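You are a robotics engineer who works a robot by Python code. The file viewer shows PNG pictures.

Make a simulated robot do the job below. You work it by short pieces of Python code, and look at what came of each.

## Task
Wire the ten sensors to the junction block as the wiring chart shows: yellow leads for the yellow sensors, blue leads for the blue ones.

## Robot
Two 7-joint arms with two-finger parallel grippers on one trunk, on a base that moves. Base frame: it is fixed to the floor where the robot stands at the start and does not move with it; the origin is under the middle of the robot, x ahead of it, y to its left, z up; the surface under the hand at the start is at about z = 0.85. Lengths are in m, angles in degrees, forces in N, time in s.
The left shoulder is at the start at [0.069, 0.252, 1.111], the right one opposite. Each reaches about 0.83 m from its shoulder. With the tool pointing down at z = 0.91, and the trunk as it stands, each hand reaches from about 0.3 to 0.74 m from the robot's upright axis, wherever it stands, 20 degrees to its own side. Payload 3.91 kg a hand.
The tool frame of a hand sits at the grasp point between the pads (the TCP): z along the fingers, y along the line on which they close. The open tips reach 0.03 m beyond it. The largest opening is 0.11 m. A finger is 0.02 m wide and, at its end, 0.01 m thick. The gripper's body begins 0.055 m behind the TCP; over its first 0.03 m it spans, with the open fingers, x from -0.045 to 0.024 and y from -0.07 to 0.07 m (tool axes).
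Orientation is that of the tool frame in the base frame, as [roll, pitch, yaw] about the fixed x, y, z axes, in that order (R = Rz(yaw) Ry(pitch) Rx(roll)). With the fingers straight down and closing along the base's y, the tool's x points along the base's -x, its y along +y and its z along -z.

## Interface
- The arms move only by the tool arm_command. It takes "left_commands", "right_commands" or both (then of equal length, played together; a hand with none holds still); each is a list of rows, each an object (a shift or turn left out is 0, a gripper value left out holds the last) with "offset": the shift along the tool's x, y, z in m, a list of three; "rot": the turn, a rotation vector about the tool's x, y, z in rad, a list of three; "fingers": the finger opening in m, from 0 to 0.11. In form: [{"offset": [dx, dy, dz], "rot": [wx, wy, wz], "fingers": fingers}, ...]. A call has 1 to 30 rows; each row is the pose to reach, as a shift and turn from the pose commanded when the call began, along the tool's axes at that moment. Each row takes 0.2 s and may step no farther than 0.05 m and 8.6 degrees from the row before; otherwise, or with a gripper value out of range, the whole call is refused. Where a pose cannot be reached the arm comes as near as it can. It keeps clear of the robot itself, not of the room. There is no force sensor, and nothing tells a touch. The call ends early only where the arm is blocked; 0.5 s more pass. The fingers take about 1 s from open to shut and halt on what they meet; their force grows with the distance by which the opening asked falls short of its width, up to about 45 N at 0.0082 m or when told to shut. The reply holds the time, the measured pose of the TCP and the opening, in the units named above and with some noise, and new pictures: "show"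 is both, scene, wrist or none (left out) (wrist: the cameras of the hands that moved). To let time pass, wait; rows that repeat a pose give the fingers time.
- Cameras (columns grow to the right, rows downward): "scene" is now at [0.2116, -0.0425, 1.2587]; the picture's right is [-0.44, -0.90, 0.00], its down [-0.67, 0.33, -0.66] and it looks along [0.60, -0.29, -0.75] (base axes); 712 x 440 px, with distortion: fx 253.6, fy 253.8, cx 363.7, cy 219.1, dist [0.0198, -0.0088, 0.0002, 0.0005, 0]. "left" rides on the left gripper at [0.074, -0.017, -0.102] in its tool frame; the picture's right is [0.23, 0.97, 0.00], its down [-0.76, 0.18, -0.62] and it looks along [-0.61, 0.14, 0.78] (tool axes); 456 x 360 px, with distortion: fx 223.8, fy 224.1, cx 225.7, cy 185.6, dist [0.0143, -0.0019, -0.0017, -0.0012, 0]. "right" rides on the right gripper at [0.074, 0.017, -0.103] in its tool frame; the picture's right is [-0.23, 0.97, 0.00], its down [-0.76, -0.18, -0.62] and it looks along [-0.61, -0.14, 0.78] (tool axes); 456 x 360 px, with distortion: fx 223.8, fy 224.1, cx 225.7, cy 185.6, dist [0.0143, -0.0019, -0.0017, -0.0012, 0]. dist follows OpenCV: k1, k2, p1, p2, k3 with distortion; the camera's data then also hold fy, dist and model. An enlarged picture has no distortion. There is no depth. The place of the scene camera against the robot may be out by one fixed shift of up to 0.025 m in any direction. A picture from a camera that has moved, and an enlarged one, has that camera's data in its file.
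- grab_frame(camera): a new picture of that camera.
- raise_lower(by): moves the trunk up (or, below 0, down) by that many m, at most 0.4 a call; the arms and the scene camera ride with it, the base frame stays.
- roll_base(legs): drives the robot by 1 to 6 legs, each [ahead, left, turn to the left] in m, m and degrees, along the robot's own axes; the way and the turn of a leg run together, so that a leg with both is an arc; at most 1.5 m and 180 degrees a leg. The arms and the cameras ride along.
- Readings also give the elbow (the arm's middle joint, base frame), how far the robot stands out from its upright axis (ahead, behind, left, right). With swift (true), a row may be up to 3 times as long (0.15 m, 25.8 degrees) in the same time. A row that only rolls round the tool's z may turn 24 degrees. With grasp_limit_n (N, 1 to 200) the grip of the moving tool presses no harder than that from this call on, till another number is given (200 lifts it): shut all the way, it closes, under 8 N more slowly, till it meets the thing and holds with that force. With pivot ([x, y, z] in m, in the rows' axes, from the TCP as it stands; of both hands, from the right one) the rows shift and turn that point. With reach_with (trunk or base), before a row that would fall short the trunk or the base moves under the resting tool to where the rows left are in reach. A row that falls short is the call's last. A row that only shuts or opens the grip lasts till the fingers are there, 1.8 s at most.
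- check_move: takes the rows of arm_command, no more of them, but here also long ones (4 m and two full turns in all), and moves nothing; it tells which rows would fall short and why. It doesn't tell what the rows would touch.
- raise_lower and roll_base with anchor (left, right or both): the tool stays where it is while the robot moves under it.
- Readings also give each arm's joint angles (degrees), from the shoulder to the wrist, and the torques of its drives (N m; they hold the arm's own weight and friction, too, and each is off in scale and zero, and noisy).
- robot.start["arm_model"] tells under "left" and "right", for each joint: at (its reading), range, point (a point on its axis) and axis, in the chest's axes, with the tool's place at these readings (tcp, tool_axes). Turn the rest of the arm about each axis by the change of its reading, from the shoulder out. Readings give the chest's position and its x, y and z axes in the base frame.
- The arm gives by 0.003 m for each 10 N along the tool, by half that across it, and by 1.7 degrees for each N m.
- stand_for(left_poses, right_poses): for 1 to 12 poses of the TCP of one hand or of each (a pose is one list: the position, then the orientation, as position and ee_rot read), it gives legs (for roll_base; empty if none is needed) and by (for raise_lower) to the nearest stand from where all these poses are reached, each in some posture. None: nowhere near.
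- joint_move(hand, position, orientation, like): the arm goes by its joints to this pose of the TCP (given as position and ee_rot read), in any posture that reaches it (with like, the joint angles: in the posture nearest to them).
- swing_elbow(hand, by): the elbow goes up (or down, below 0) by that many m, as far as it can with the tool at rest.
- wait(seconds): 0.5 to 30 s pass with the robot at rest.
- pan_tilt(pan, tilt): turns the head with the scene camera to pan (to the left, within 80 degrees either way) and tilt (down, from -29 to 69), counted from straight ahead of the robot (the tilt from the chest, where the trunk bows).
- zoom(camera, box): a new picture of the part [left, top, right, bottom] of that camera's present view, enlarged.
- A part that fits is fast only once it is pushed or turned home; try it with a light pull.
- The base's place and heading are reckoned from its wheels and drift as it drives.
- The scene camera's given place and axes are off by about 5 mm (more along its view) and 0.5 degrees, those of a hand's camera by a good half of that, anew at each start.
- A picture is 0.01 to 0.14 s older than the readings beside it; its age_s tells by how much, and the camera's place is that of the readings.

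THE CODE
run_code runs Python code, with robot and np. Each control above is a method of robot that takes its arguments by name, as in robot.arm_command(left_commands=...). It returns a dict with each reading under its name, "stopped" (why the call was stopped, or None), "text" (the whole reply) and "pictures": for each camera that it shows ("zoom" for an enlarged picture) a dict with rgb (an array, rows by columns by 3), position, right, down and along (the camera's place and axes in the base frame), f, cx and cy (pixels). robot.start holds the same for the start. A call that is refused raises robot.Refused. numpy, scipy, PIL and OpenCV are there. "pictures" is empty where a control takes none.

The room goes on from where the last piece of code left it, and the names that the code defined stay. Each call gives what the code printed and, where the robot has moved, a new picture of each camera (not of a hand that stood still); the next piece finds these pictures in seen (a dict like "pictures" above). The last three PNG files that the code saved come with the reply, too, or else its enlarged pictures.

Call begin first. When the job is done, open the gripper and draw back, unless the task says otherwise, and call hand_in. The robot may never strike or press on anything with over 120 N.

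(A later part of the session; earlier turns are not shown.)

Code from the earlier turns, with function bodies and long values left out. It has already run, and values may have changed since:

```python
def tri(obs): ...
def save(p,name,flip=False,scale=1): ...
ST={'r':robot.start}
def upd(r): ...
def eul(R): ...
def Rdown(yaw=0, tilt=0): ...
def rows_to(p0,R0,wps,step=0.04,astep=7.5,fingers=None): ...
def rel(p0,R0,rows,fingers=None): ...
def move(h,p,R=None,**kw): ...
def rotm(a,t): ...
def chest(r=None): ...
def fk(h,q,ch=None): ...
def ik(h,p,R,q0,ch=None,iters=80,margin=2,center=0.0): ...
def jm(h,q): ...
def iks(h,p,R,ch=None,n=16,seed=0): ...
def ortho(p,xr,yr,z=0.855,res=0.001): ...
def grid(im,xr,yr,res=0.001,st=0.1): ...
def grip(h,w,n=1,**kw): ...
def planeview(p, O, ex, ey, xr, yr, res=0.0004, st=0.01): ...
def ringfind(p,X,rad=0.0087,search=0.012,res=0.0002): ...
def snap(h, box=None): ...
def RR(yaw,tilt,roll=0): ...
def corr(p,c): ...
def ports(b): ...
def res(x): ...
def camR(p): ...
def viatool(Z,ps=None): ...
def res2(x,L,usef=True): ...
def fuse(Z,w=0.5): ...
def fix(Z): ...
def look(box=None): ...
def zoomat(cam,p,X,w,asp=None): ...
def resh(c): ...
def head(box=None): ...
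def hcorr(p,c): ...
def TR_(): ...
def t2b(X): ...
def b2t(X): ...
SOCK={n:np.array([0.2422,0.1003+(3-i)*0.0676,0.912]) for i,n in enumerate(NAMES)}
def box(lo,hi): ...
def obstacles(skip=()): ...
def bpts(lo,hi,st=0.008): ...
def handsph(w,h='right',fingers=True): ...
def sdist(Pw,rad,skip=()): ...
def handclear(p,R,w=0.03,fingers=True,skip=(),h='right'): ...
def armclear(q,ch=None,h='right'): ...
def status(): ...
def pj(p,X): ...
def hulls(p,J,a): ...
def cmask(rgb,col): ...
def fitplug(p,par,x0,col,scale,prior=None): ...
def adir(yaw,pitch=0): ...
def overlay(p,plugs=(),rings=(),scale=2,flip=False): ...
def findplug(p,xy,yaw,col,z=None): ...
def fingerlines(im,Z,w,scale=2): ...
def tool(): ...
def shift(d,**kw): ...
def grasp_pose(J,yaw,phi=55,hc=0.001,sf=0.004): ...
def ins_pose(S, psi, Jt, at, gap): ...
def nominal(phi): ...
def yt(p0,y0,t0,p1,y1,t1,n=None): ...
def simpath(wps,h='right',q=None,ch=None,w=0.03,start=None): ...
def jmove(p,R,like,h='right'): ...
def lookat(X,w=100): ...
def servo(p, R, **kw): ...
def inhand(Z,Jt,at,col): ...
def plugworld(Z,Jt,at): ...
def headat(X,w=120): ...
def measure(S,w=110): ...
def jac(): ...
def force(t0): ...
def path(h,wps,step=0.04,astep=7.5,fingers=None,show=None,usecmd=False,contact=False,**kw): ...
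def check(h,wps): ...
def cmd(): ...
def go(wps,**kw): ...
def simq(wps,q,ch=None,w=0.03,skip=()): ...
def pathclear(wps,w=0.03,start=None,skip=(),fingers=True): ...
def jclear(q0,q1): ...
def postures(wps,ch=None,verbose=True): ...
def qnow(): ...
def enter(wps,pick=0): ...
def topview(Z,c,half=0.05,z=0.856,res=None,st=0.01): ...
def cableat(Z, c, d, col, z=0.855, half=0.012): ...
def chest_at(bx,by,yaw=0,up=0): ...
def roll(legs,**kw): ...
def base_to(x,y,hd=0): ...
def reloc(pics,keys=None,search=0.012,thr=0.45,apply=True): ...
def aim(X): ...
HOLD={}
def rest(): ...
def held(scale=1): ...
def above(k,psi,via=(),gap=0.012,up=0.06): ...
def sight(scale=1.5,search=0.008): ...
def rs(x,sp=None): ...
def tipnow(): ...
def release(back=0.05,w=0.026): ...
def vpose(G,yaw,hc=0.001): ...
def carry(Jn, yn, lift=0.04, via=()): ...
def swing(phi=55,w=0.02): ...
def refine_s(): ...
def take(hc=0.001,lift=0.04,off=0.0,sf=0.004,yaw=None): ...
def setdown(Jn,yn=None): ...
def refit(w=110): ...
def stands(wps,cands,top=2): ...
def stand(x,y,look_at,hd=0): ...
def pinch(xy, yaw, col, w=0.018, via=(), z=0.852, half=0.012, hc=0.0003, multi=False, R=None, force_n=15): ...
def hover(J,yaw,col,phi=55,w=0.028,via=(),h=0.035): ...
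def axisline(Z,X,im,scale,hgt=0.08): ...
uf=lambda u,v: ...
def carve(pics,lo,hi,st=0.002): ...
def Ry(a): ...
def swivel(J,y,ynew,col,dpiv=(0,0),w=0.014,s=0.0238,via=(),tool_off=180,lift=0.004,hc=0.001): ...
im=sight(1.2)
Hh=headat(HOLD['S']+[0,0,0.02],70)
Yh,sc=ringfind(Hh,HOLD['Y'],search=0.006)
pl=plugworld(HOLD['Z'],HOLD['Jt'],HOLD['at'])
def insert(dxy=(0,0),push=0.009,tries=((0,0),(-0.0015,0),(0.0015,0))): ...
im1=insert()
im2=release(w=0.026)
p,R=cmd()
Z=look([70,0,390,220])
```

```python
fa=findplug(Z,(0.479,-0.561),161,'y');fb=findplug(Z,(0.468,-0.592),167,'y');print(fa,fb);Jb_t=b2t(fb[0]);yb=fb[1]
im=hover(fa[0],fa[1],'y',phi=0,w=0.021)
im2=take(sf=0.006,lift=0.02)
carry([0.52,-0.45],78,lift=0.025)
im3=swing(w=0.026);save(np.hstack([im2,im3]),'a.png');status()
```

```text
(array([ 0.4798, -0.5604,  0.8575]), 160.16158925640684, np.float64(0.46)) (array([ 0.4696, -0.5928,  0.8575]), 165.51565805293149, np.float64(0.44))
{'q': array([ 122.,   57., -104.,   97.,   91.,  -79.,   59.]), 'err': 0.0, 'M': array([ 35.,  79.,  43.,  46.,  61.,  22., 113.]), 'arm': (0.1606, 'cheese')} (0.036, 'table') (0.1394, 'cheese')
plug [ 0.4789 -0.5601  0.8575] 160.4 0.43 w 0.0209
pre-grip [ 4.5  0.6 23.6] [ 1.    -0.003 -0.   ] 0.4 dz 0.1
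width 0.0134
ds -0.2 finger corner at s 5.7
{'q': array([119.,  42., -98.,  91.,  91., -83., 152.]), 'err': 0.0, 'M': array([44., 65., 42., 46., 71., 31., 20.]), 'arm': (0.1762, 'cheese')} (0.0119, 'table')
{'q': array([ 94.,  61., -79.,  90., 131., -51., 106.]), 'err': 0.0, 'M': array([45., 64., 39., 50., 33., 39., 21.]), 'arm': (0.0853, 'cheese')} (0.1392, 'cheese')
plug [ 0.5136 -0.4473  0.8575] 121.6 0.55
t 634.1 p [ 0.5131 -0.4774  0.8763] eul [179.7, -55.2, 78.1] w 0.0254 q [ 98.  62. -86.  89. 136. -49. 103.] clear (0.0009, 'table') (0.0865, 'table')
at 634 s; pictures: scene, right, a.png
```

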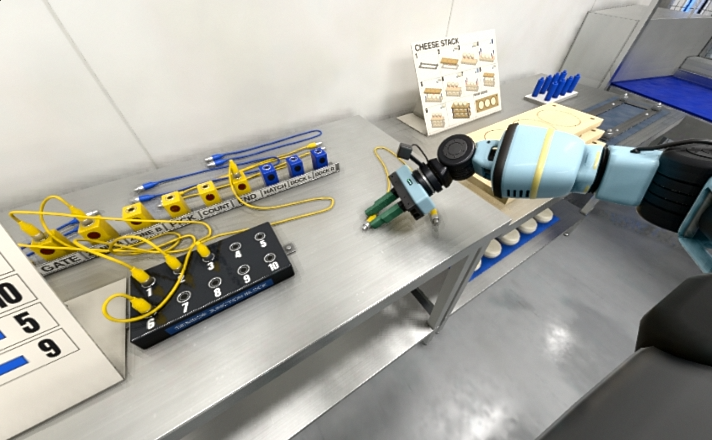

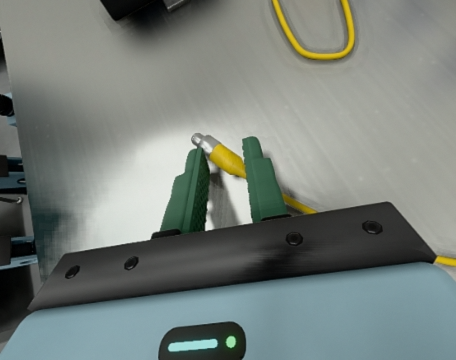

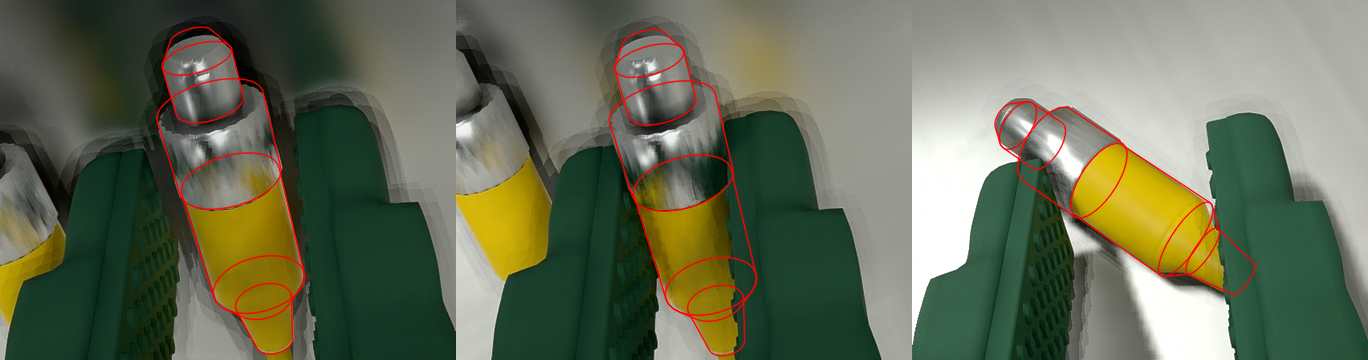

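```python
grip('right',0.07);shift([0,0,0.07],step=0.02);rest()
Z=lookat([0.51,-0.45,0.857],160);J,y,sc=findplug(Z,(0.51,-0.45),135,'y');print(J,y,sc);save(overlay(Z,[(J,adir(y))],scale=1),'a.png');Ja_t=b2t(J);ya=y
for (JJ,yy) in ((J,y),(t2b(Jb_t),yb)):
    pg,Rg=grasp_pose(JJ,yy,45)
    w=[(pg+[0,0,0.09],Rg),(pg,Rg),(pg+[0,0,0.08],Rg)]+yt(pg+[0,0,0.08],yy-180,-45,[0.6,-0.5,1.05],30,45)
    stands(w,[(0.1,-0.4),(0.17,-0.5),(0.15,-0.6)],top=1)
```

```text
[ 0.5073 -0.4552  0.8575] 127.25925262461465 0.6
(0.1, -0.4) [([111, 40, -81, 104, -54, 76, -67], [131, 45, -89, 128, -116, 66, -119], 0.0, [34, 51, 55, 16, 48, 23, 53], 0.0344, 23)]
(0.17, -0.5) [([148, 19, -125, 113, -15, 39, -87], [142, 26, -96, 132, -118, 71, -94], 0.0, [22, 34, 21, 12, 46, 38, 78], 0.1036, 28)]
(0.15, -0.6) [([148, 1, -125, 97, -2, 40, -91], [144, 7, -99, 115, -116, 67, -91], 0.0, [21, 16, 21, 29, 48, 40, 81], 0.1047, 26)]
(0.1, -0.4) [([126, 45, -102, 101, -44, 99, -110], [131, 45, -90, 128, -115, 66, -119], 0.0, [33, 62, 42, 16, 49, 17, 53], 0.0583, 27)]
(0.17, -0.5) [([119, 36, -92, 113, -45, 88, -90], [136, 26, -91, 132, -119, 76, -96], 0.0, [31, 46, 49, 12, 45, 27, 76], 0.0404, 27)]
(0.15, -0.6) [([118, 19, -91, 99, -46, 86, -87], [139, 8, -94, 115, -118, 72, -94], 0.0, [29, 28, 50, 29, 46, 28, 77], 0.0378, 25)]
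at 637 s; pictures: scene, right, a.png
```

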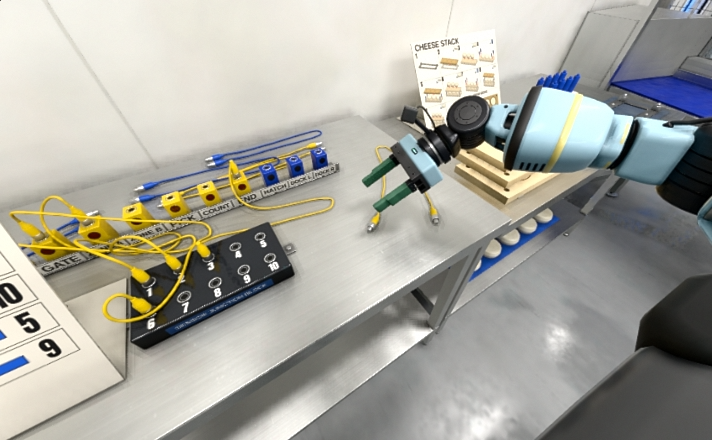

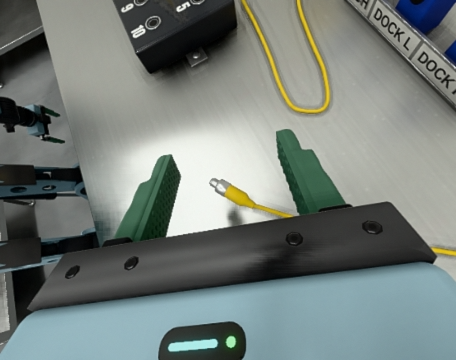

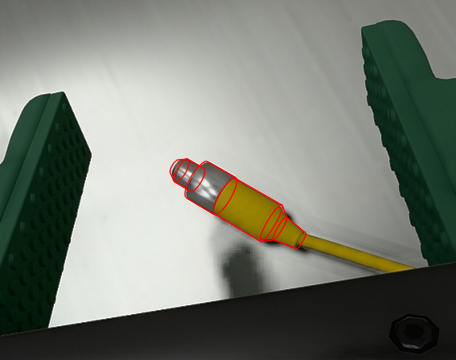

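```python
go([(np.array([0.47,-0.4,1.1]),Rdown(258,-20))])
stand(0.08,-0.36,[0.58,-0.35,0.87]);J=t2b(Ja_t);y=ya
pg,Rg=grasp_pose(J,y,50)
w=[(np.array([0.56,-0.5,1.12]),Rdown(y-180,-15)),(pg+[0,0,0.09],Rg),(pg,Rg),(pg+[0,0,0.08],Rg)]+yt(pg+[0,0,0.08],y-180,-50,[0.58,-0.4,1.03],20,40)
enter(w)
im=hover(J,y,'y',phi=50,w=0.026);status()
```

```text
base [0.0796, -0.3541, 0.5] [0.566, 0.297, 0.545, 0.545]
reloc ['ZONE B', 'PICK', 'COUNT', 'HATCH', 'DOCK L', 'DOCK R', 4, 5, 7, 8, 9, 10] shift [-0.9  1.5] turn 0.05 rms 0.32
[141.  37. -90.  94. -56.  96. -66.] -> [ 134.   30.  -96.  123. -117.   74. -101.] 0.0 [34. 48. 50. 21. 47. 25. 71.] (0.0467, 'cheese') 28
[139.  37. -88.  94. 122. -97. 115.] -> [131.  30. -94. 123.  62. -76.  78.] 0.0 [37. 48. 53. 21. 31. 22. 58.] (0.0335, 'cheese') 12
joint path ((0.2079, 'DOCK R'), (0.2213, 'cheese'))
[139.  36. -88.  94. -58.  97. -65.]
{'q': array([104.,  43., -90.,  95., -51.,  72., -87.]), 'err': 0.0, 'M': array([ 35.,  62.,  57.,  44., 109.,  23.,  85.]), 'arm': (0.0437, 'cheese')} (0.036, 'table') (0.1202, 'label')
plug [ 0.5075 -0.4527  0.8575] 127.8 0.55 w 0.0258
t 651.1 p [ 0.5228 -0.4725  0.9129] eul [179.8, -50.0, 127.6] w 0.0258 q [106.  44. -87.  97. -50.  75. -83.] clear (0.0359, 'table') (0.0625, 'cheese')
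at 651 s; pictures: scene, right, left, 1219_zoom.png, 1228_zoom.png
```

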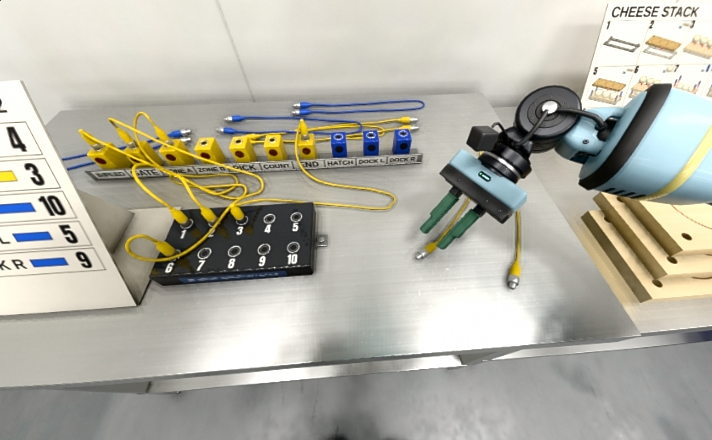

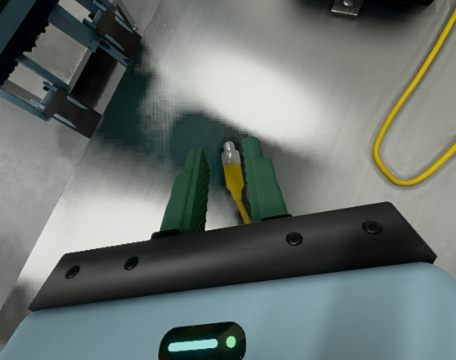

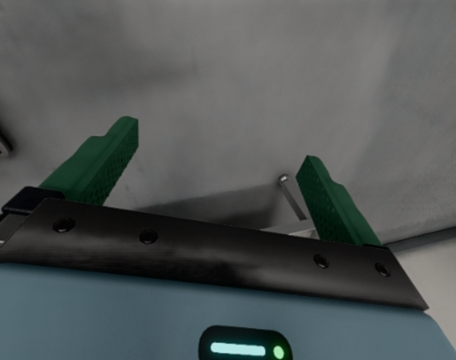

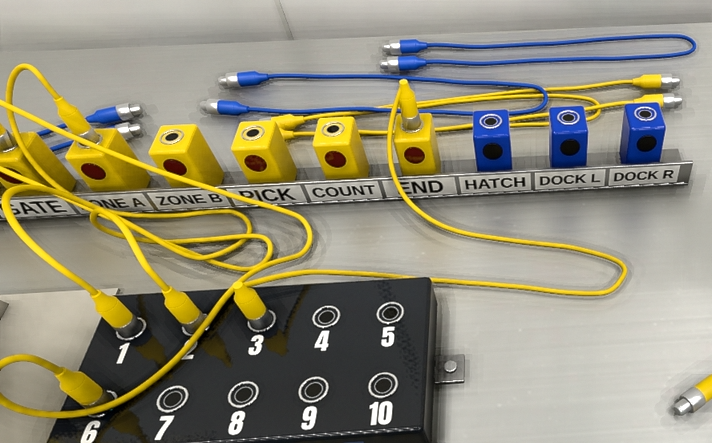

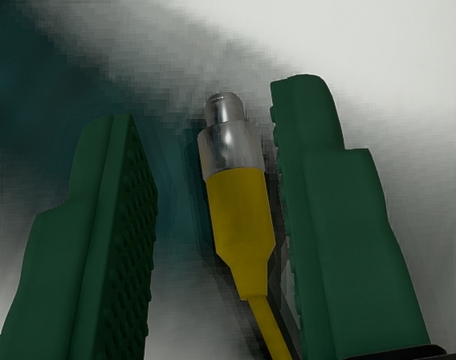

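```python
im2=take();save(im2,'a.png');status()
p,R=cmd()
wp=[(p+[0,0,0.07],R)]+yt(p+[0,0,0.07],HOLD['yaw']-180,-50,[0.6,-0.44,1.02],20,40)
print(simq(wp,qnow()),pathclear(wp,0.014));go(wp)
stand(-0.01,-0.15,[0.58,-0.25,0.87])
im=above(4,15);save(im,'b.png')
```

```text
pre-grip [ 1.5  0.7 32.8] [0.641 0.017 0.767] 0.56 dz -0.6
width 0.0133
ds -0.0 finger corner at s 3.3
t 654.2 p [ 0.5229 -0.475   0.9186] eul [179.8, -50.1, 128.1] w 0.0133 q [106.  44. -86.  97. -50.  76. -83.] clear (0.0416, 'table') (0.0642, 'cheese')
{'q': array([ 131.,   37.,  -96.,  123., -118.,   71., -107.]), 'err': 0.0, 'M': array([36., 52., 51., 21., 46., 23., 65.]), 'arm': (0.0847, 'cheese')} (0.0578, 'table')
base [-0.01, -0.1519, -0.2] [0.549, 0.297, 0.545, 0.493]
reloc ['ZONE B', 'PICK', 'COUNT', 4, 5, 7, 8, 9, 10] shift [0.1 0.5] turn -0.02 rms 0.24
{'q': array([ 120.,   26., -102.,  113., -134.,   70.,  -96.]), 'err': 0.0, 'M': array([41., 49., 45., 26., 30., 40., 68.]), 'arm': (0.1303, 'block')} (0.021, 'plug3') (0.0161, 'plug3')
t 666.2 p [ 0.5343 -0.1899  0.9461] eul [179.8, 39.8, -164.9] w 0.0132 q [ 122.   26. -100.  114. -129.   72.  -98.] clear (0.0223, 'plug3') (0.1614, 'block')
ring [-0.1  0.   0. ] 0.74 tip-ring mm [ 0.2 -0.5 11.2] tilt [-0.1  0.1]
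at 666 s; pictures: scene, right, left, a.png, b.png
```

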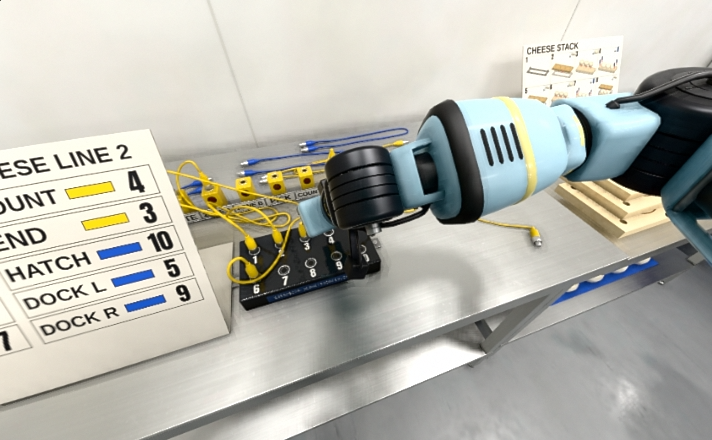

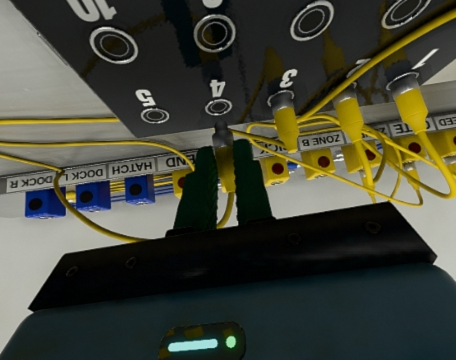

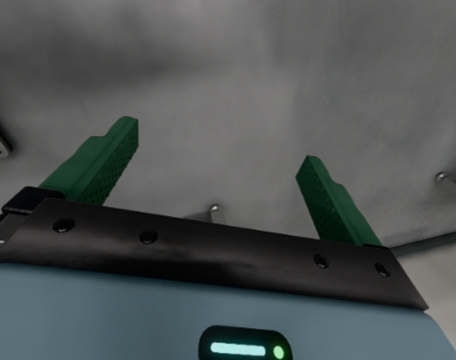

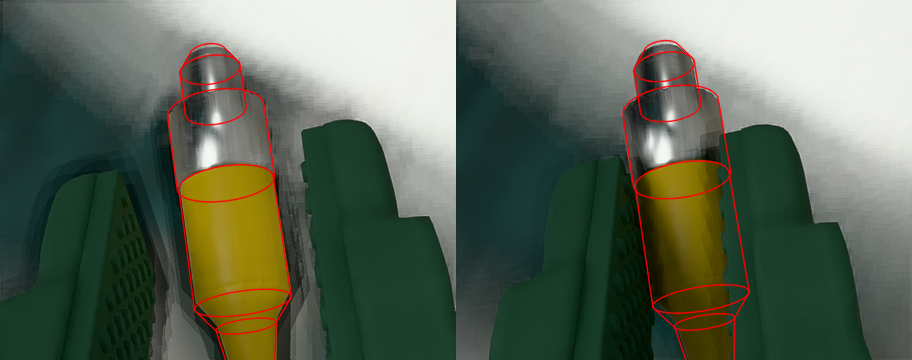

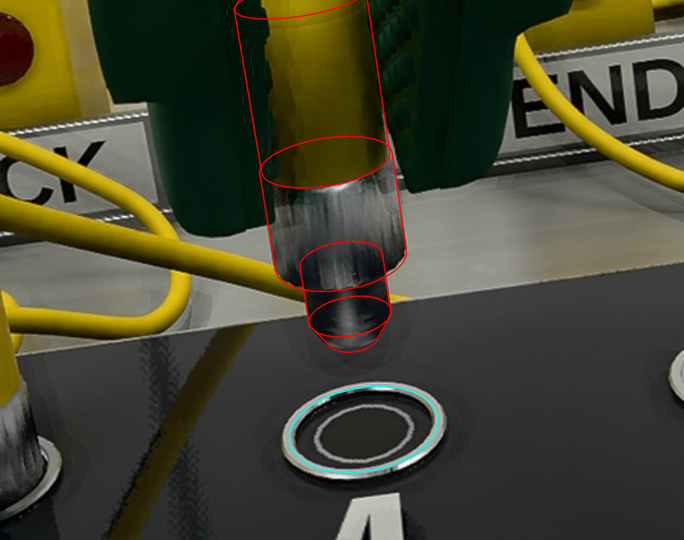

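```python
im1=insert();im2=release(w=0.024);status()
p,R=cmd()
go([(p+[-0.02,-0.02,0.07],R),(np.array([0.5,-0.45,1.06]),Rdown(-15,0))],fingers=0.1)
stand(0.06,-0.28,[0.55,-0.4,0.87])
Z=look([70,0,390,220]);im3=topview(Z,(0.48,-0.59),0.072,st=0.02,res=0.0004)
save(np.hstack([im1,im2,im3[:360,:360]]),'a.png')
```

```text
sightings [[-0.1, -0.6], [-0.4, -0.1], [-0.3, 0.2], [0.7, 0.5]]
('in', [-0.3, -0.6, -5.4], [0.3, 0.2, 6.3])
('push', [-0.4, 0.5, -11.0], [-1.4, -1.0, 17.2])
('pull', [-0.2, 0.2, -9.6], [0.3, 1.7, -11.4])
seated and fast: True
t 678.7 p [ 0.5035 -0.1977  0.9621] eul [-179.9, 39.7, -164.9] w 0.0242 q [ 125.   28.  -99.  121. -128.   76.  -95.] clear (0.0235, 'plug4') (0.1852, 'block')
base [0.0633, -0.2807, 0.2] [0.558, 0.297, 0.545, 0.568]
reloc ['ZONE B', 'PICK', 'COUNT', 'HATCH', 'DOCK L', 'DOCK R', 5, 9, 10] shift [0.5 0.2] turn 0.01 rms 0.29
at 685 s; pictures: scene, right, left, a.png
```

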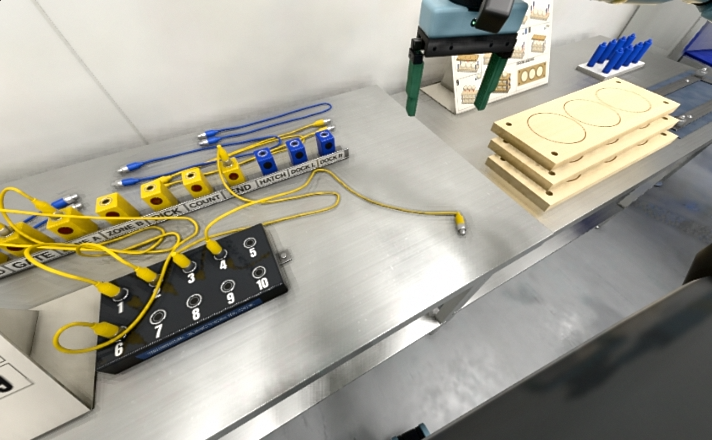

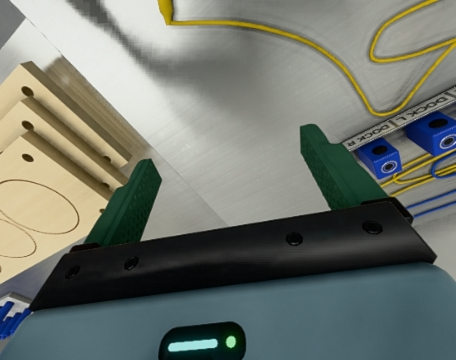

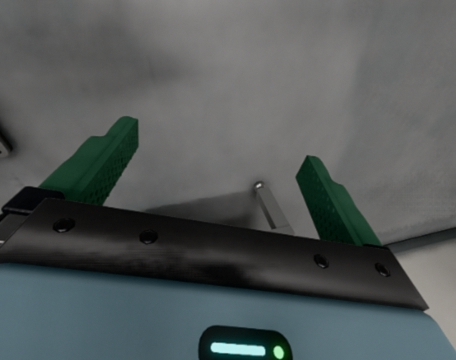

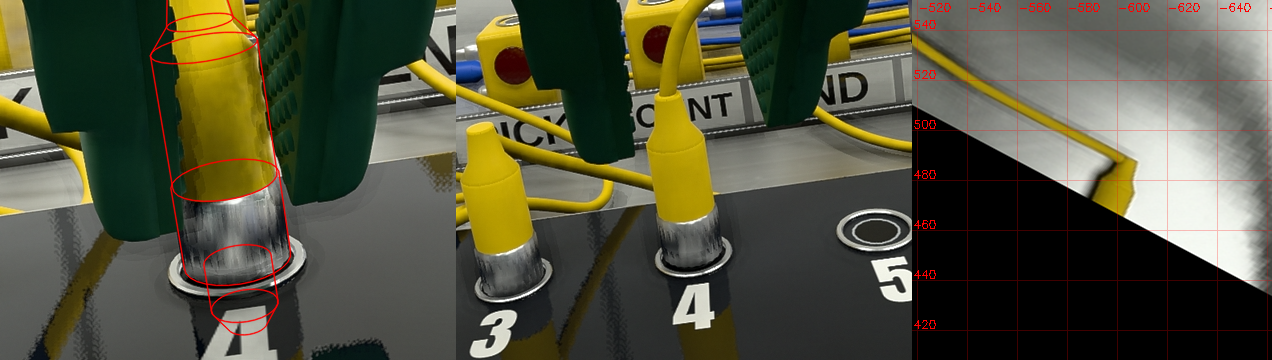

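```python
def seat(Z,k,col):
    S=t2b(SOCK[k]);x,sc=fitplug(Z,lambda x:(S+[x[0],x[1],0.0114+x[2]],np.array([0,0,-1.])),[0,0,0],col,np.array([0.001,0.001,0.001]),prior=lambda x:0.002*((x[0]/0.002)**2+(x[1]/0.002)**2));return (x*1000).round(1),round(sc,2)
Hh=headat(t2b(SOCK[3])+[0,0,0.02],150);save(Hh,'a.png',scale=1.5)
Zh=headat([0.46,-0.593,0.857],100);J,y,sc=findplug(Zh,(0.46,-0.593),160,'y');print(J,y,sc);Jb_t=b2t(J);yb=y
pg,Rg=grasp_pose(J,y,45)
w=[(pg+[0,0,0.09],Rg),(pg,Rg),(pg+[0,0,0.08],Rg)]+yt(pg+[0,0,0.08],y-180,-45,[0.58,-0.5,1.1],-290+360-360+360,45)
stands(w[:3],[(0.12,-0.42),(0.16,-0.5),(0.2,-0.5)],top=2)
```

```text
[ 0.4612 -0.5912  0.8575] 156.0456935142962 0.52
(0.12, -0.42) [([120, 50, -93, 110, -45, 92, -96], [119, 50, -94, 110, -46, 92, -97], 0.0, [51, 71, 49, 34, 110, 23, 70], 0.044, 33), ([115, 50, -87, 110, 133, -95, 86], [114, 50, -87, 110, 132, -94, 86], 0.0, [56, 72, 55, 34, 32, 21, 86], 0.0368, 16)]
(0.16, -0.5) [([116, 41, -88, 116, -48, 84, -82], [115, 41, -89, 116, -49, 83, -83], 0.0, [55, 63, 53, 28, 107, 32, 83], 0.0347, 35), ([110, 40, -81, 116, 130, -88, 101], [109, 40, -81, 116, 128, -87, 100], 0.0, [61, 63, 60, 28, 36, 28, 72], 0.025, 7)]
(0.2, -0.5) [([114, 43, -86, 125, -49, 81, -77], [113, 43, -87, 125, -51, 80, -77], 0.0, [57, 65, 54, 19, 104, 35, 89], 0.0309, 31), ([108, 42, -80, 125, 129, -84, 106], [107, 42, -81, 125, 127, -84, 105], 0.0, [63, 65, 60, 19, 37, 31, 67], 0.0227, 5)]
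at 685 s; pictures: a.png
```

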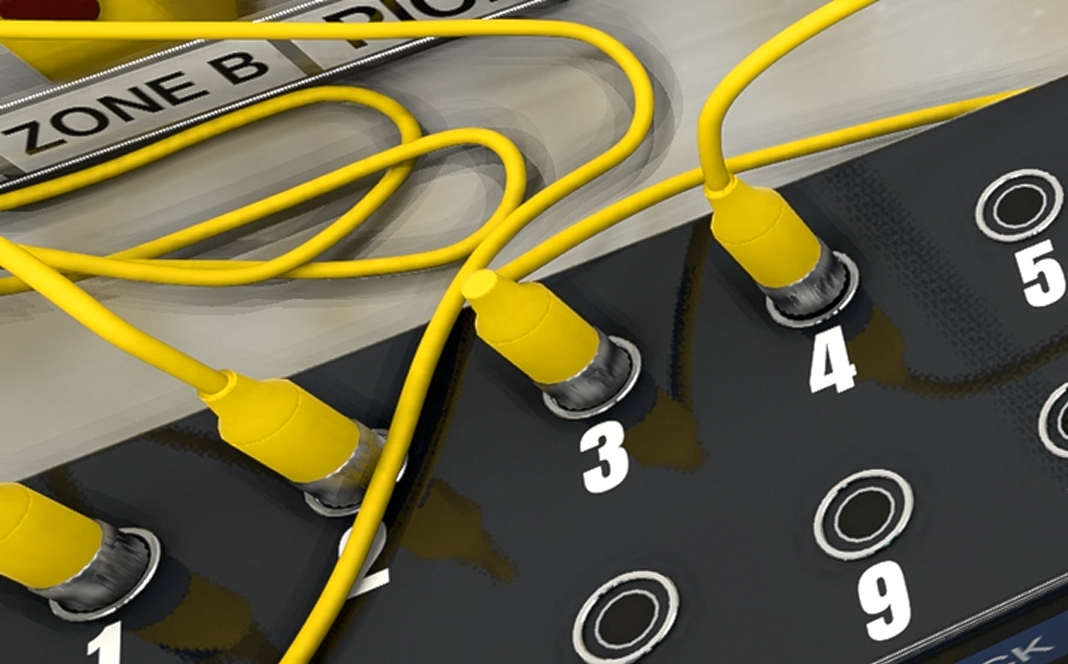

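```python
def insert(dxy=(0,0),push=0.009,tries=((0,0),(-0.0015,0),(0.0015,0))):
    E=[];Ys=[];Zs=[]
    def meas():
        Z=lookat(HOLD['S']+[0,0,0.02],110);Y,sc=ringfind(Z,HOLD['Y'],search=0.005);J,a=plugworld(Z,HOLD['Jt'],HOLD['at']);T=J+0.022*a
        Zs.append(T[2]-cmd()[0][2])
        if sc>0.55: E.append((T-Y-cmd()[0])[:2]);Ys.append(Y)
    if HOLD['sc']<0.55: raise RuntimeError('ring not sure')
    E.append((HOLD['T']-HOLD['Y']-cmd()[0])[:2]);Ys.append(HOLD['Y']);Zs.append(HOLD['T'][2]-cmd()[0][2]);zs0=HOLD['S'][2]
    def goto(gap,o=(0,0),step=0.005):
        go([(np.r_[-np.mean(E,0)+dxy+o,zs0+gap-np.mean(Zs)],cmd()[1])],step=step,contact=True);rest()
    for gap in (0.012,0.009,0.006): goto(gap);meas()
    print('sightings',((np.array(E)-np.mean(E,0))*1000).round(1).tolist())
    Y=np.mean(Ys,0);HOLD['Y']=Y;R=cmd()[1];hd=R[:2,2]/np.linalg.norm(R[:2,2]);log=[]
    def rep(n):
        d=(tipnow()-Y)*1000;f=force(t0);log.append((n,d.round(1).tolist(),f.round(1).tolist()));return d,f
    for o in tries:
        o=hd*o[0]+np.array([-hd[1],hd[0]])*o[1]
        goto(0.002,o);t0=np.array(ST['r']['right_joint torques'])
        goto(-0.008,o,0.003);d,f=rep('in')
        if d[2]<-3.0 and f[2]<10.5 and np.hypot(*f[:2])<9: break
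        goto(0.004,o)
    else:
        goto(0.01);print(log);raise RuntimeError('did not enter')
    goto(-0.0106-push,o,0.003);d,f=rep('push')
    if d[2]>-9.2: push+=0.004;goto(-0.0106-push,o,0.003);d,f=rep('push2')
    goto(-0.0106+0.003,o,0.004);d,f=rep('pull')
    if f[2]>-2.0 and d[2]<-9.0: goto(-0.0106+0.0045,o,0.004);d,f=rep('pull2')
    Z=lookat(Y+[0,0,0.012],90);im=overlay(Z,[plugworld(Z,HOLD['Jt'],HOLD['at'])],[],flip=True,scale=1)
    HOLD['ok']=bool(d[2]<-9.0 and f[2]<-2.0)
    goto(-0.0106-push+0.002,o,0.004);rep('again');goto(-0.0106-0.0015,o,0.004)
    print(log);print('seated and fast:',HOLD['ok'])
    return im
go([(np.array([0.52,-0.46,1.08]),Rdown(-22,-10))])
stand(0.12,-0.41,[0.55,-0.42,0.87])
im=hover(t2b(Jb_t),yb,'y',phi=45,w=0.026);save(im,'a.png');status()
```

```text
base [0.1219, -0.4112, 0.3] [0.538, 0.297, 0.545, 0.512]
reloc ['ZONE B', 'PICK', 'COUNT', 'HATCH', 'DOCK L', 'DOCK R', 5, 8, 9, 10] shift [-0.4  0.3] turn 0.08 rms 0.3
{'q': array([ 111.,   50.,  -99.,  107.,  -54.,   86., -104.]), 'err': 0.0, 'M': array([ 37.,  67.,  48.,  34., 106.,  16.,  68.]), 'arm': (0.0464, 'cheese')} (0.036, 'table') (0.0647, 'cheese')
plug [ 0.462  -0.5916  0.8575] 156.6 0.53 w 0.0257
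t 692.8 p [ 0.483  -0.6014  0.9133] eul [-179.9, -45.1, 156.1] w 0.0257 q [ 111.   51.  -94.  108.  -52.   90. -100.] clear (0.035, 'table') (0.0685, 'cheese')
at 693 s; pictures: scene, right, left, a.png
```

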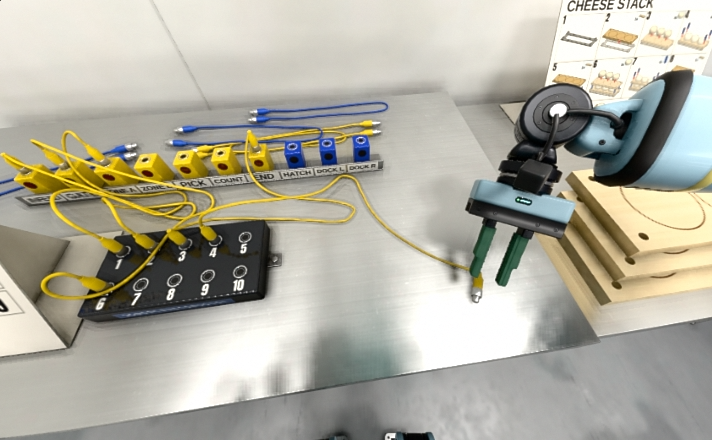

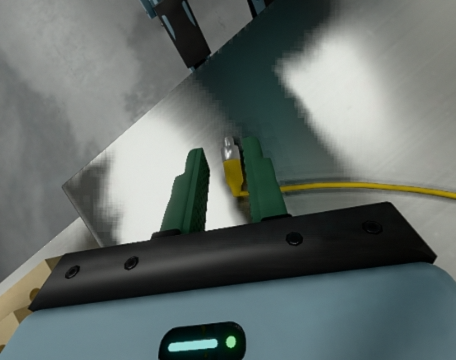

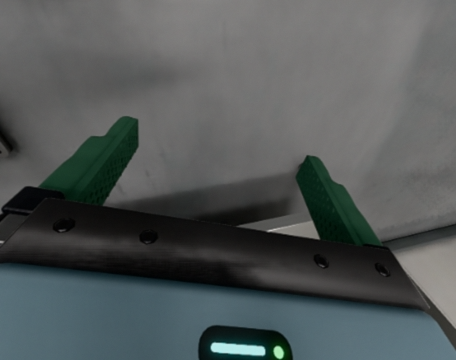

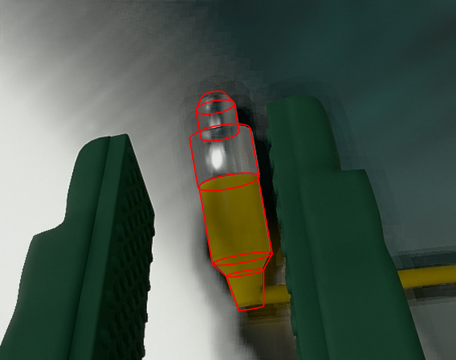

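```python
im2=take();save(im2,'a.png');status()
p,R=cmd()
wp=[(p+[0,0.02,0.07],R)]+yt(p+[0,0.02,0.07],HOLD['yaw']-180,-45,[0.62,-0.52,1.02],25,45)
print(simq(wp,qnow()),pathclear(wp,0.014));go(wp)
stand(0.12,-0.2,[0.66,-0.25,0.9]);status()
im=above('COUNT',45,via=[(np.array([0.65,-0.2,1.03]),Rdown(45,45))],up=0.04);save(im,'b.png')
```

```text
pre-grip [ 1.5  0.1 31.3] [ 0.706 -0.003  0.708] 0.53 dz -0.7
width 0.0131
ds -0.4 finger corner at s 5.4
t 695.8 p [ 0.4818 -0.6027  0.9198] eul [-180.0, -45.0, 156.5] w 0.0131 q [ 112.   51.  -94.  108.  -52.   91. -100.] clear (0.0415, 'table') (0.0741, 'cheese')
{'q': array([ 128.,   46.,  -94.,  131., -124.,   68., -111.]), 'err': 0.0, 'M': array([36., 62., 53., 13., 40., 21., 61.]), 'arm': (0.1018, 'cheese')} (0.0591, 'table')
base [0.1182, -0.2002, 0.4] [0.531, 0.297, 0.545, 0.535]
reloc ['ZONE B', 'PICK', 'COUNT', 'HATCH', 5, 9, 10] shift [ 0.3 -0.1] turn 0.06 rms 0.22
t 704.0 p [ 0.6171 -0.3098  1.0205] eul [-180.0, 44.8, -154.8] w 0.0131 q [ 125.   46.  -91.  130. -124.   69. -113.] clear (0.1178, 'block') (0.1721, 'cheese')
{'q': array([ 118.,   22.,  -98.,   95., -119.,   45., -138.]), 'err': 0.0, 'M': array([45., 45., 49., 19., 42., 50., 30.]), 'arm': (0.1135, 'plugEND')} (0.027, 'plugEND') (0.0161, 'plugEND')
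t 707.9 p [ 0.72   -0.1713  0.9696] eul [-179.9, 44.8, -134.8] w 0.0131 q [ 118.   23.  -92.   95. -116.   49. -142.] clear (0.0259, 'plugEND') (0.1364, 'plugEND')
ring [ 0.  -0.1  0. ] 0.8 tip-ring mm [ 1.5 -0.9 11.2] tilt [-0.  -0.1]
at 708 s; pictures: scene, right, left, a.png, b.png
```

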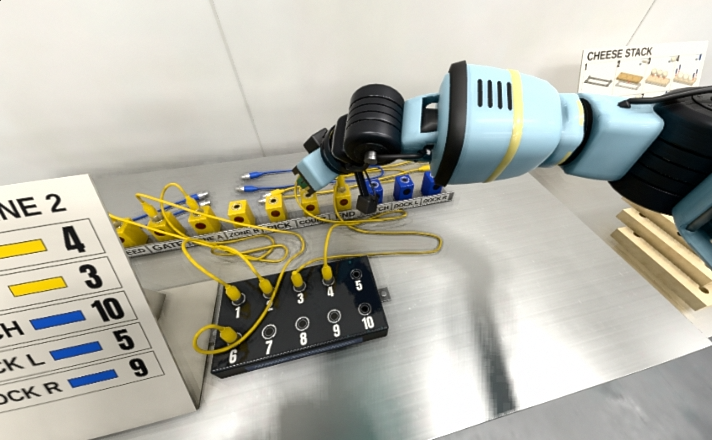

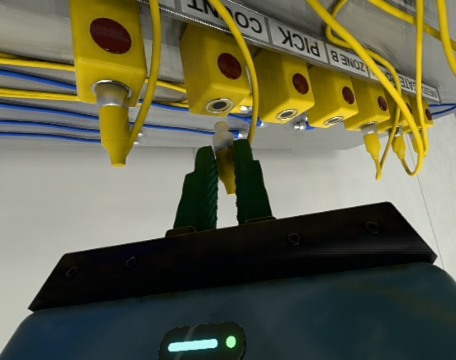

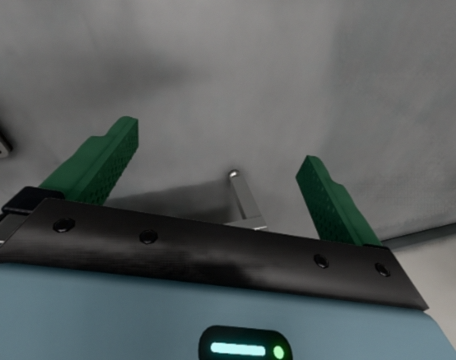

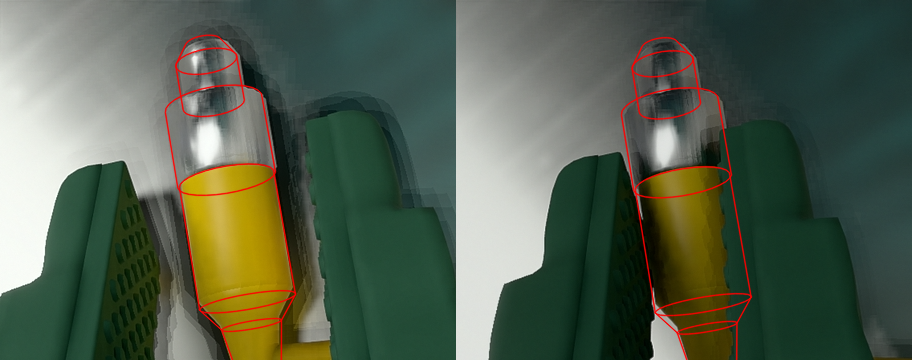

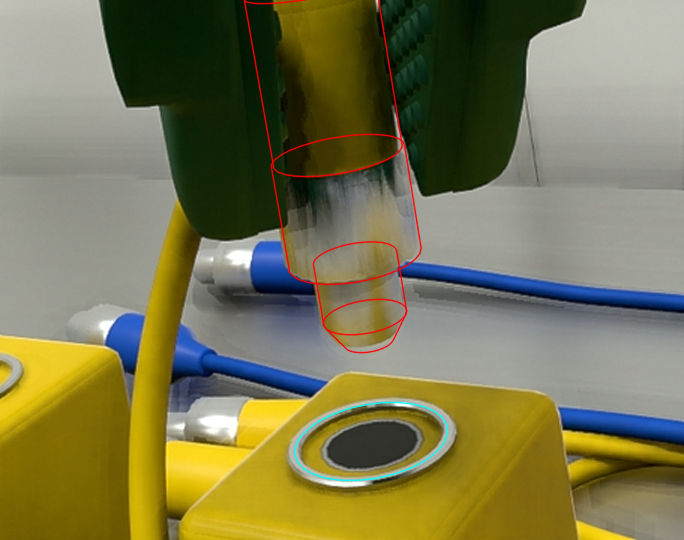

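```python
im1=insert();im2=release(w=0.024);status();save(np.hstack([im1,im2]),'a.png')
p,R=cmd()
go([(p+[-0.01,-0.01,0.08],R),(np.array([0.68,-0.35,1.12]),Rdown(0,10))],fingers=0.1)
stand(0.23,-0.2,[0.8,-0.25,0.87]);status()
Zh=headat([0.87,-0.28,0.855],330);xr=(0.74,1.04);yr=(-0.6,0.06)
save(grid(ortho(Zh,xr,yr,z=0.853,res=0.0005),xr,yr,res=0.0005,st=0.05),'b.png')
```

```text
sightings [[0.3, 0.5], [-0.1, -0.1], [-0.3, -0.4], [0.1, -0.1]]
[('in', [-0.5, 0.2, -4.8], [0.0, -0.7, 7.3]), ('push', [0.0, -0.0, -10.7], [-2.1, -2.7, 17.1]), ('pull', [-0.6, 0.1, -10.6], [-2.4, -4.2, -5.1]), ('again', [-0.3, 0.1, -11.2], [-1.5, -4.3, 10.1])]
seated and fast: True
t 721.5 p [ 0.6924 -0.1945  0.9818] eul [-179.7, 44.8, -134.7] w 0.0242 q [ 120.   28.  -93.  104. -117.   51. -138.] clear (0.0213, 'plugEND') (0.1663, 'plug4')
base [0.2292, -0.1979, 0.4] [0.595, 0.297, 0.545, 0.459]
reloc ['ZONE B', 'PICK', 'HATCH', 'DOCK L', 'DOCK R', 5] shift [-0.6 -0.4] turn 0.01 rms 0.32
t 727.4 p [ 0.7908 -0.3525  1.1206] eul [179.9, 10.1, -179.8] w 0.0997 q [ 140.   30.  -90.   87.  -80.   97. -123.] clear (0.1527, 'plugEND') (0.2047, 'table')
at 727 s; pictures: scene, right, left, a.png, b.png
```

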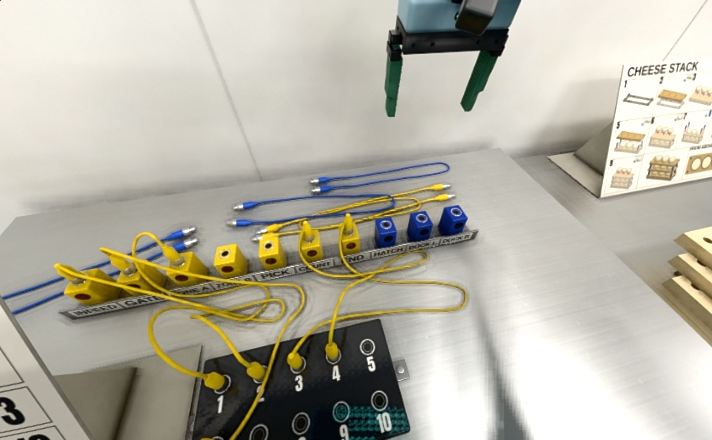

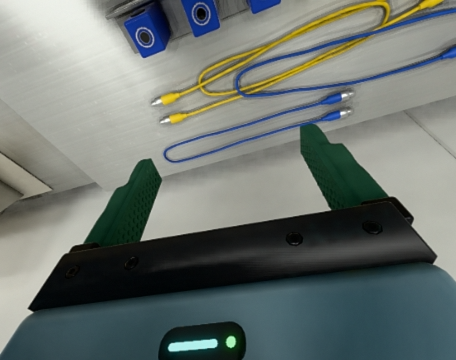

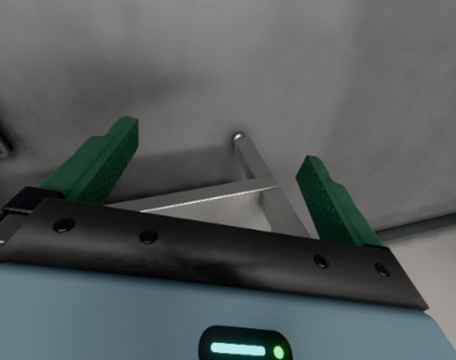

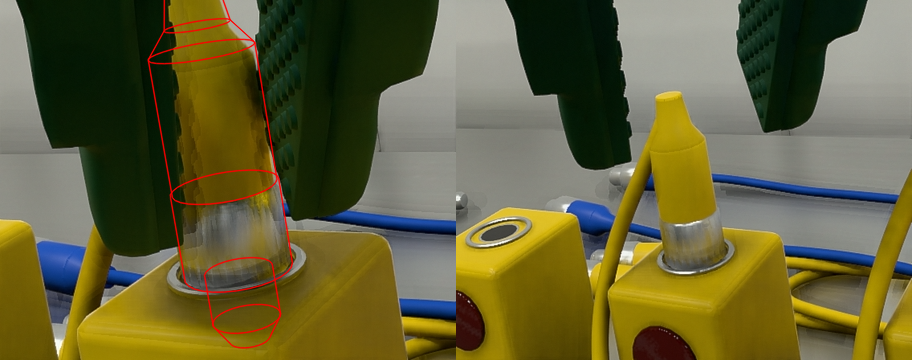

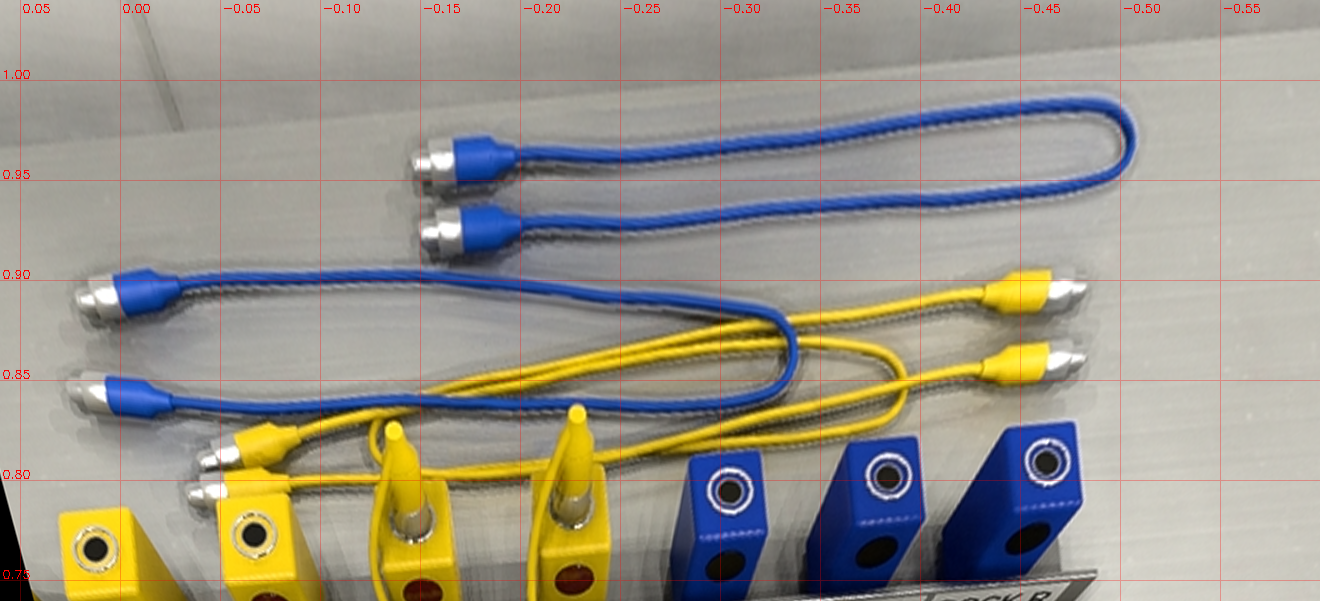

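```python
Z=pinch((0.856,-0.335),-5,'b',w=0.02,z=0.855,hc=0.0,force_n=20,half=0.015);status()
shift([0,0.004,0.04],step=0.01);rest()
save(topview(Z,(0.856,-0.335),0.04,z=0.855,res=0.0002),'a.png')
save(headat([0.86,-0.33,0.87],130),'b.png')
```

```text
{'q': array([ 119.,   19., -100.,   65.,  -86.,   81., -129.]), 'err': 0.0, 'M': array([33., 42., 47., 61., 78., 20., 42.]), 'arm': (0.1114, 'DOCK R')} (0.043, 'table') (0.0581, 'DOCK R')
[(array([ 0.856 , -0.3354,  0.855 ]), np.float64(4.2))]
width 0.0033
t 733.2 p [ 0.8548 -0.3365  0.8845] eul [180.0, -0.1, 174.7] w 0.0033 q [ 118.   19.  -98.   65.  -87.   82. -129.] clear (0.0045, 'table') (0.1098, 'DOCK R')
at 735 s; pictures: scene, right, a.png, b.png
```

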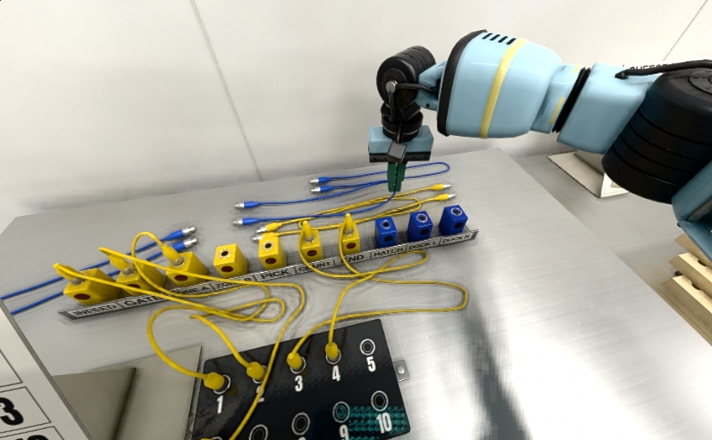

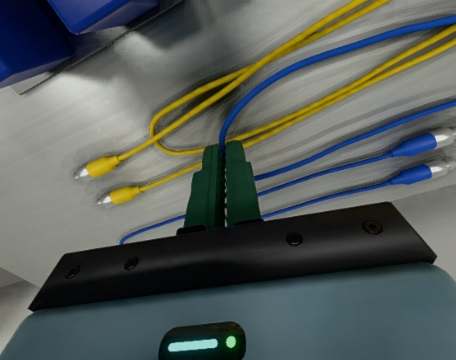

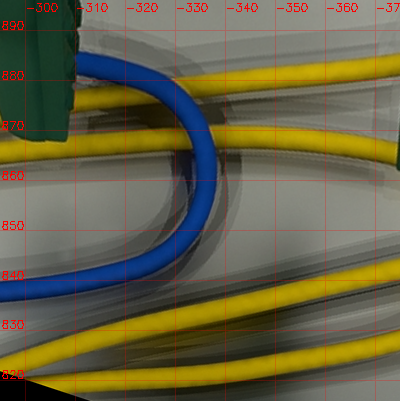

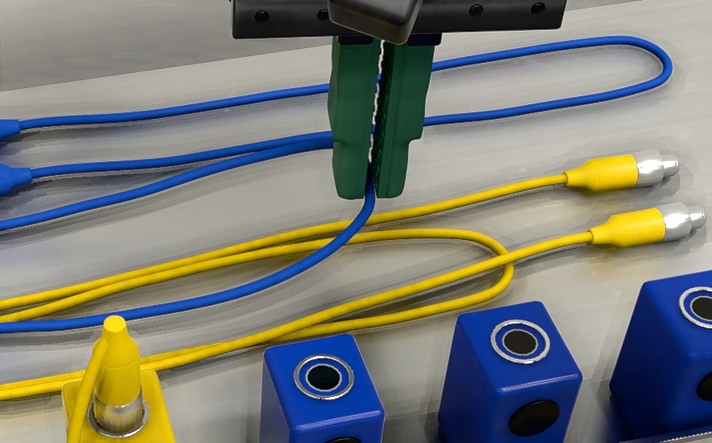

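```python
wp=[(np.array([0.86,-0.24,1.06]),Rdown(5,20)),(np.array([0.86,-0.15,1.19]),Rdown(15,45)),(np.array([0.86,-0.12,1.27]),Rdown(20,60))]
print(simq(wp,qnow()),pathclear(wp,0.004),check('right',wp));go(wp,step=0.015,astep=4);upd(robot.wait(seconds=1));status()
aim([0.85,-0.25,1.0])
```

```text
{'q': array([ 146.,    5.,  -85.,   73., -113.,   67., -123.]), 'err': 0.0, 'M': array([24., 28., 51., 66., 51., 30., 45.]), 'arm': (0.1313, 'wall')} (0.0584, 'table') every row is in reach
t 742.3 p [ 0.8591 -0.1202  1.2697] eul [179.6, 59.8, -160.3] w 0.0035 q [ 147.    5.  -87.   73. -111.   66. -122.] clear (0.1159, 'wall') (0.2061, 'table')
at 744 s; pictures: scene, right
```

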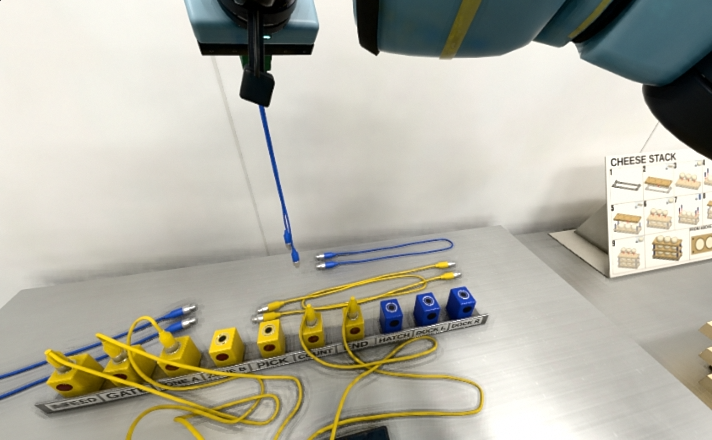

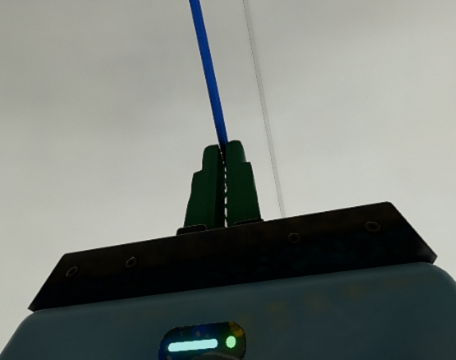

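```python
def smooth(wps,n=28):
    # eased path through the waypoints, in one call
    p0,R0=cmd();rows=rows_to(p0,R0,wps,0.002,0.5);N=len(rows);out=[]
    for i in range(1,n+1):
        s=i/n;s=s-np.sin(2*np.pi*s)/(2*np.pi)*0.8;out.append(rows[min(N-1,max(0,int(round(s*N))-1))])
    return out
def glide(wps,n=28):
    t=check('right',wps)
    if not t.startswith('every'): raise RuntimeError(t)
    print(simq(wps,qnow()),pathclear(wps,0.004));return path('right',smooth(wps,n),step=0.049,astep=8.5,usecmd=True)
Rl=Ry(-45)@Rdown(-85,0)
glide([(np.array([0.85,-0.35,1.3]),Ry(-55)@Rdown(-30,0)),(np.array([0.84,-0.58,1.28]),Rl)],30)
glide([(np.array([0.82,-0.58,1.22]),Rl),(np.array([0.76,-0.575,1.17]),Ry(-30)@Rdown(-85,0))],16);status()
a=head()
stand(0.02,-0.17,[0.6,-0.5,0.9]);status();save(a,'a.png')
```

```text
{'q': array([ 141.,   53.,  -71.,   84., -103.,   90.,  -66.]), 'err': 0.0, 'M': array([23., 33., 61., 54., 50., 25., 57.]), 'arm': (0.2061, 'table')} (0.1177, 'wall')
{'q': array([141.,  65., -80., 104., -92.,  94., -57.]), 'err': 0.0, 'M': array([ 25.,  81.,  67.,  40.,  63.,  21., 109.]), 'arm': (0.1887, 'cheese')} (0.1847, 'wall')
t 758.2 p [ 0.7612 -0.5754  1.1706] eul [150.3, 2.7, 94.5] w 0.0035 q [144.  65. -85. 104. -91.  92. -57.] clear (0.2343, 'sign') (0.1979, 'cheese')
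base [0.0231, -0.1757, 0.3] [0.554, 0.297, 0.545, 0.611]
reloc ['ZONE B', 'PICK', 'HATCH', 'DOCK L', 5, 9, 10] shift [1.2 0.6] turn 0.1 rms 0.22
t 762.2 p [ 0.552  -0.5467  1.1707] eul [150.4, 2.7, 94.5] w 0.0035 q [144.  65. -85. 104. -91.  92. -57.] clear (0.2884, 'table') (0.278, 'cheese')
at 762 s; pictures: scene, right, left, a.png
```

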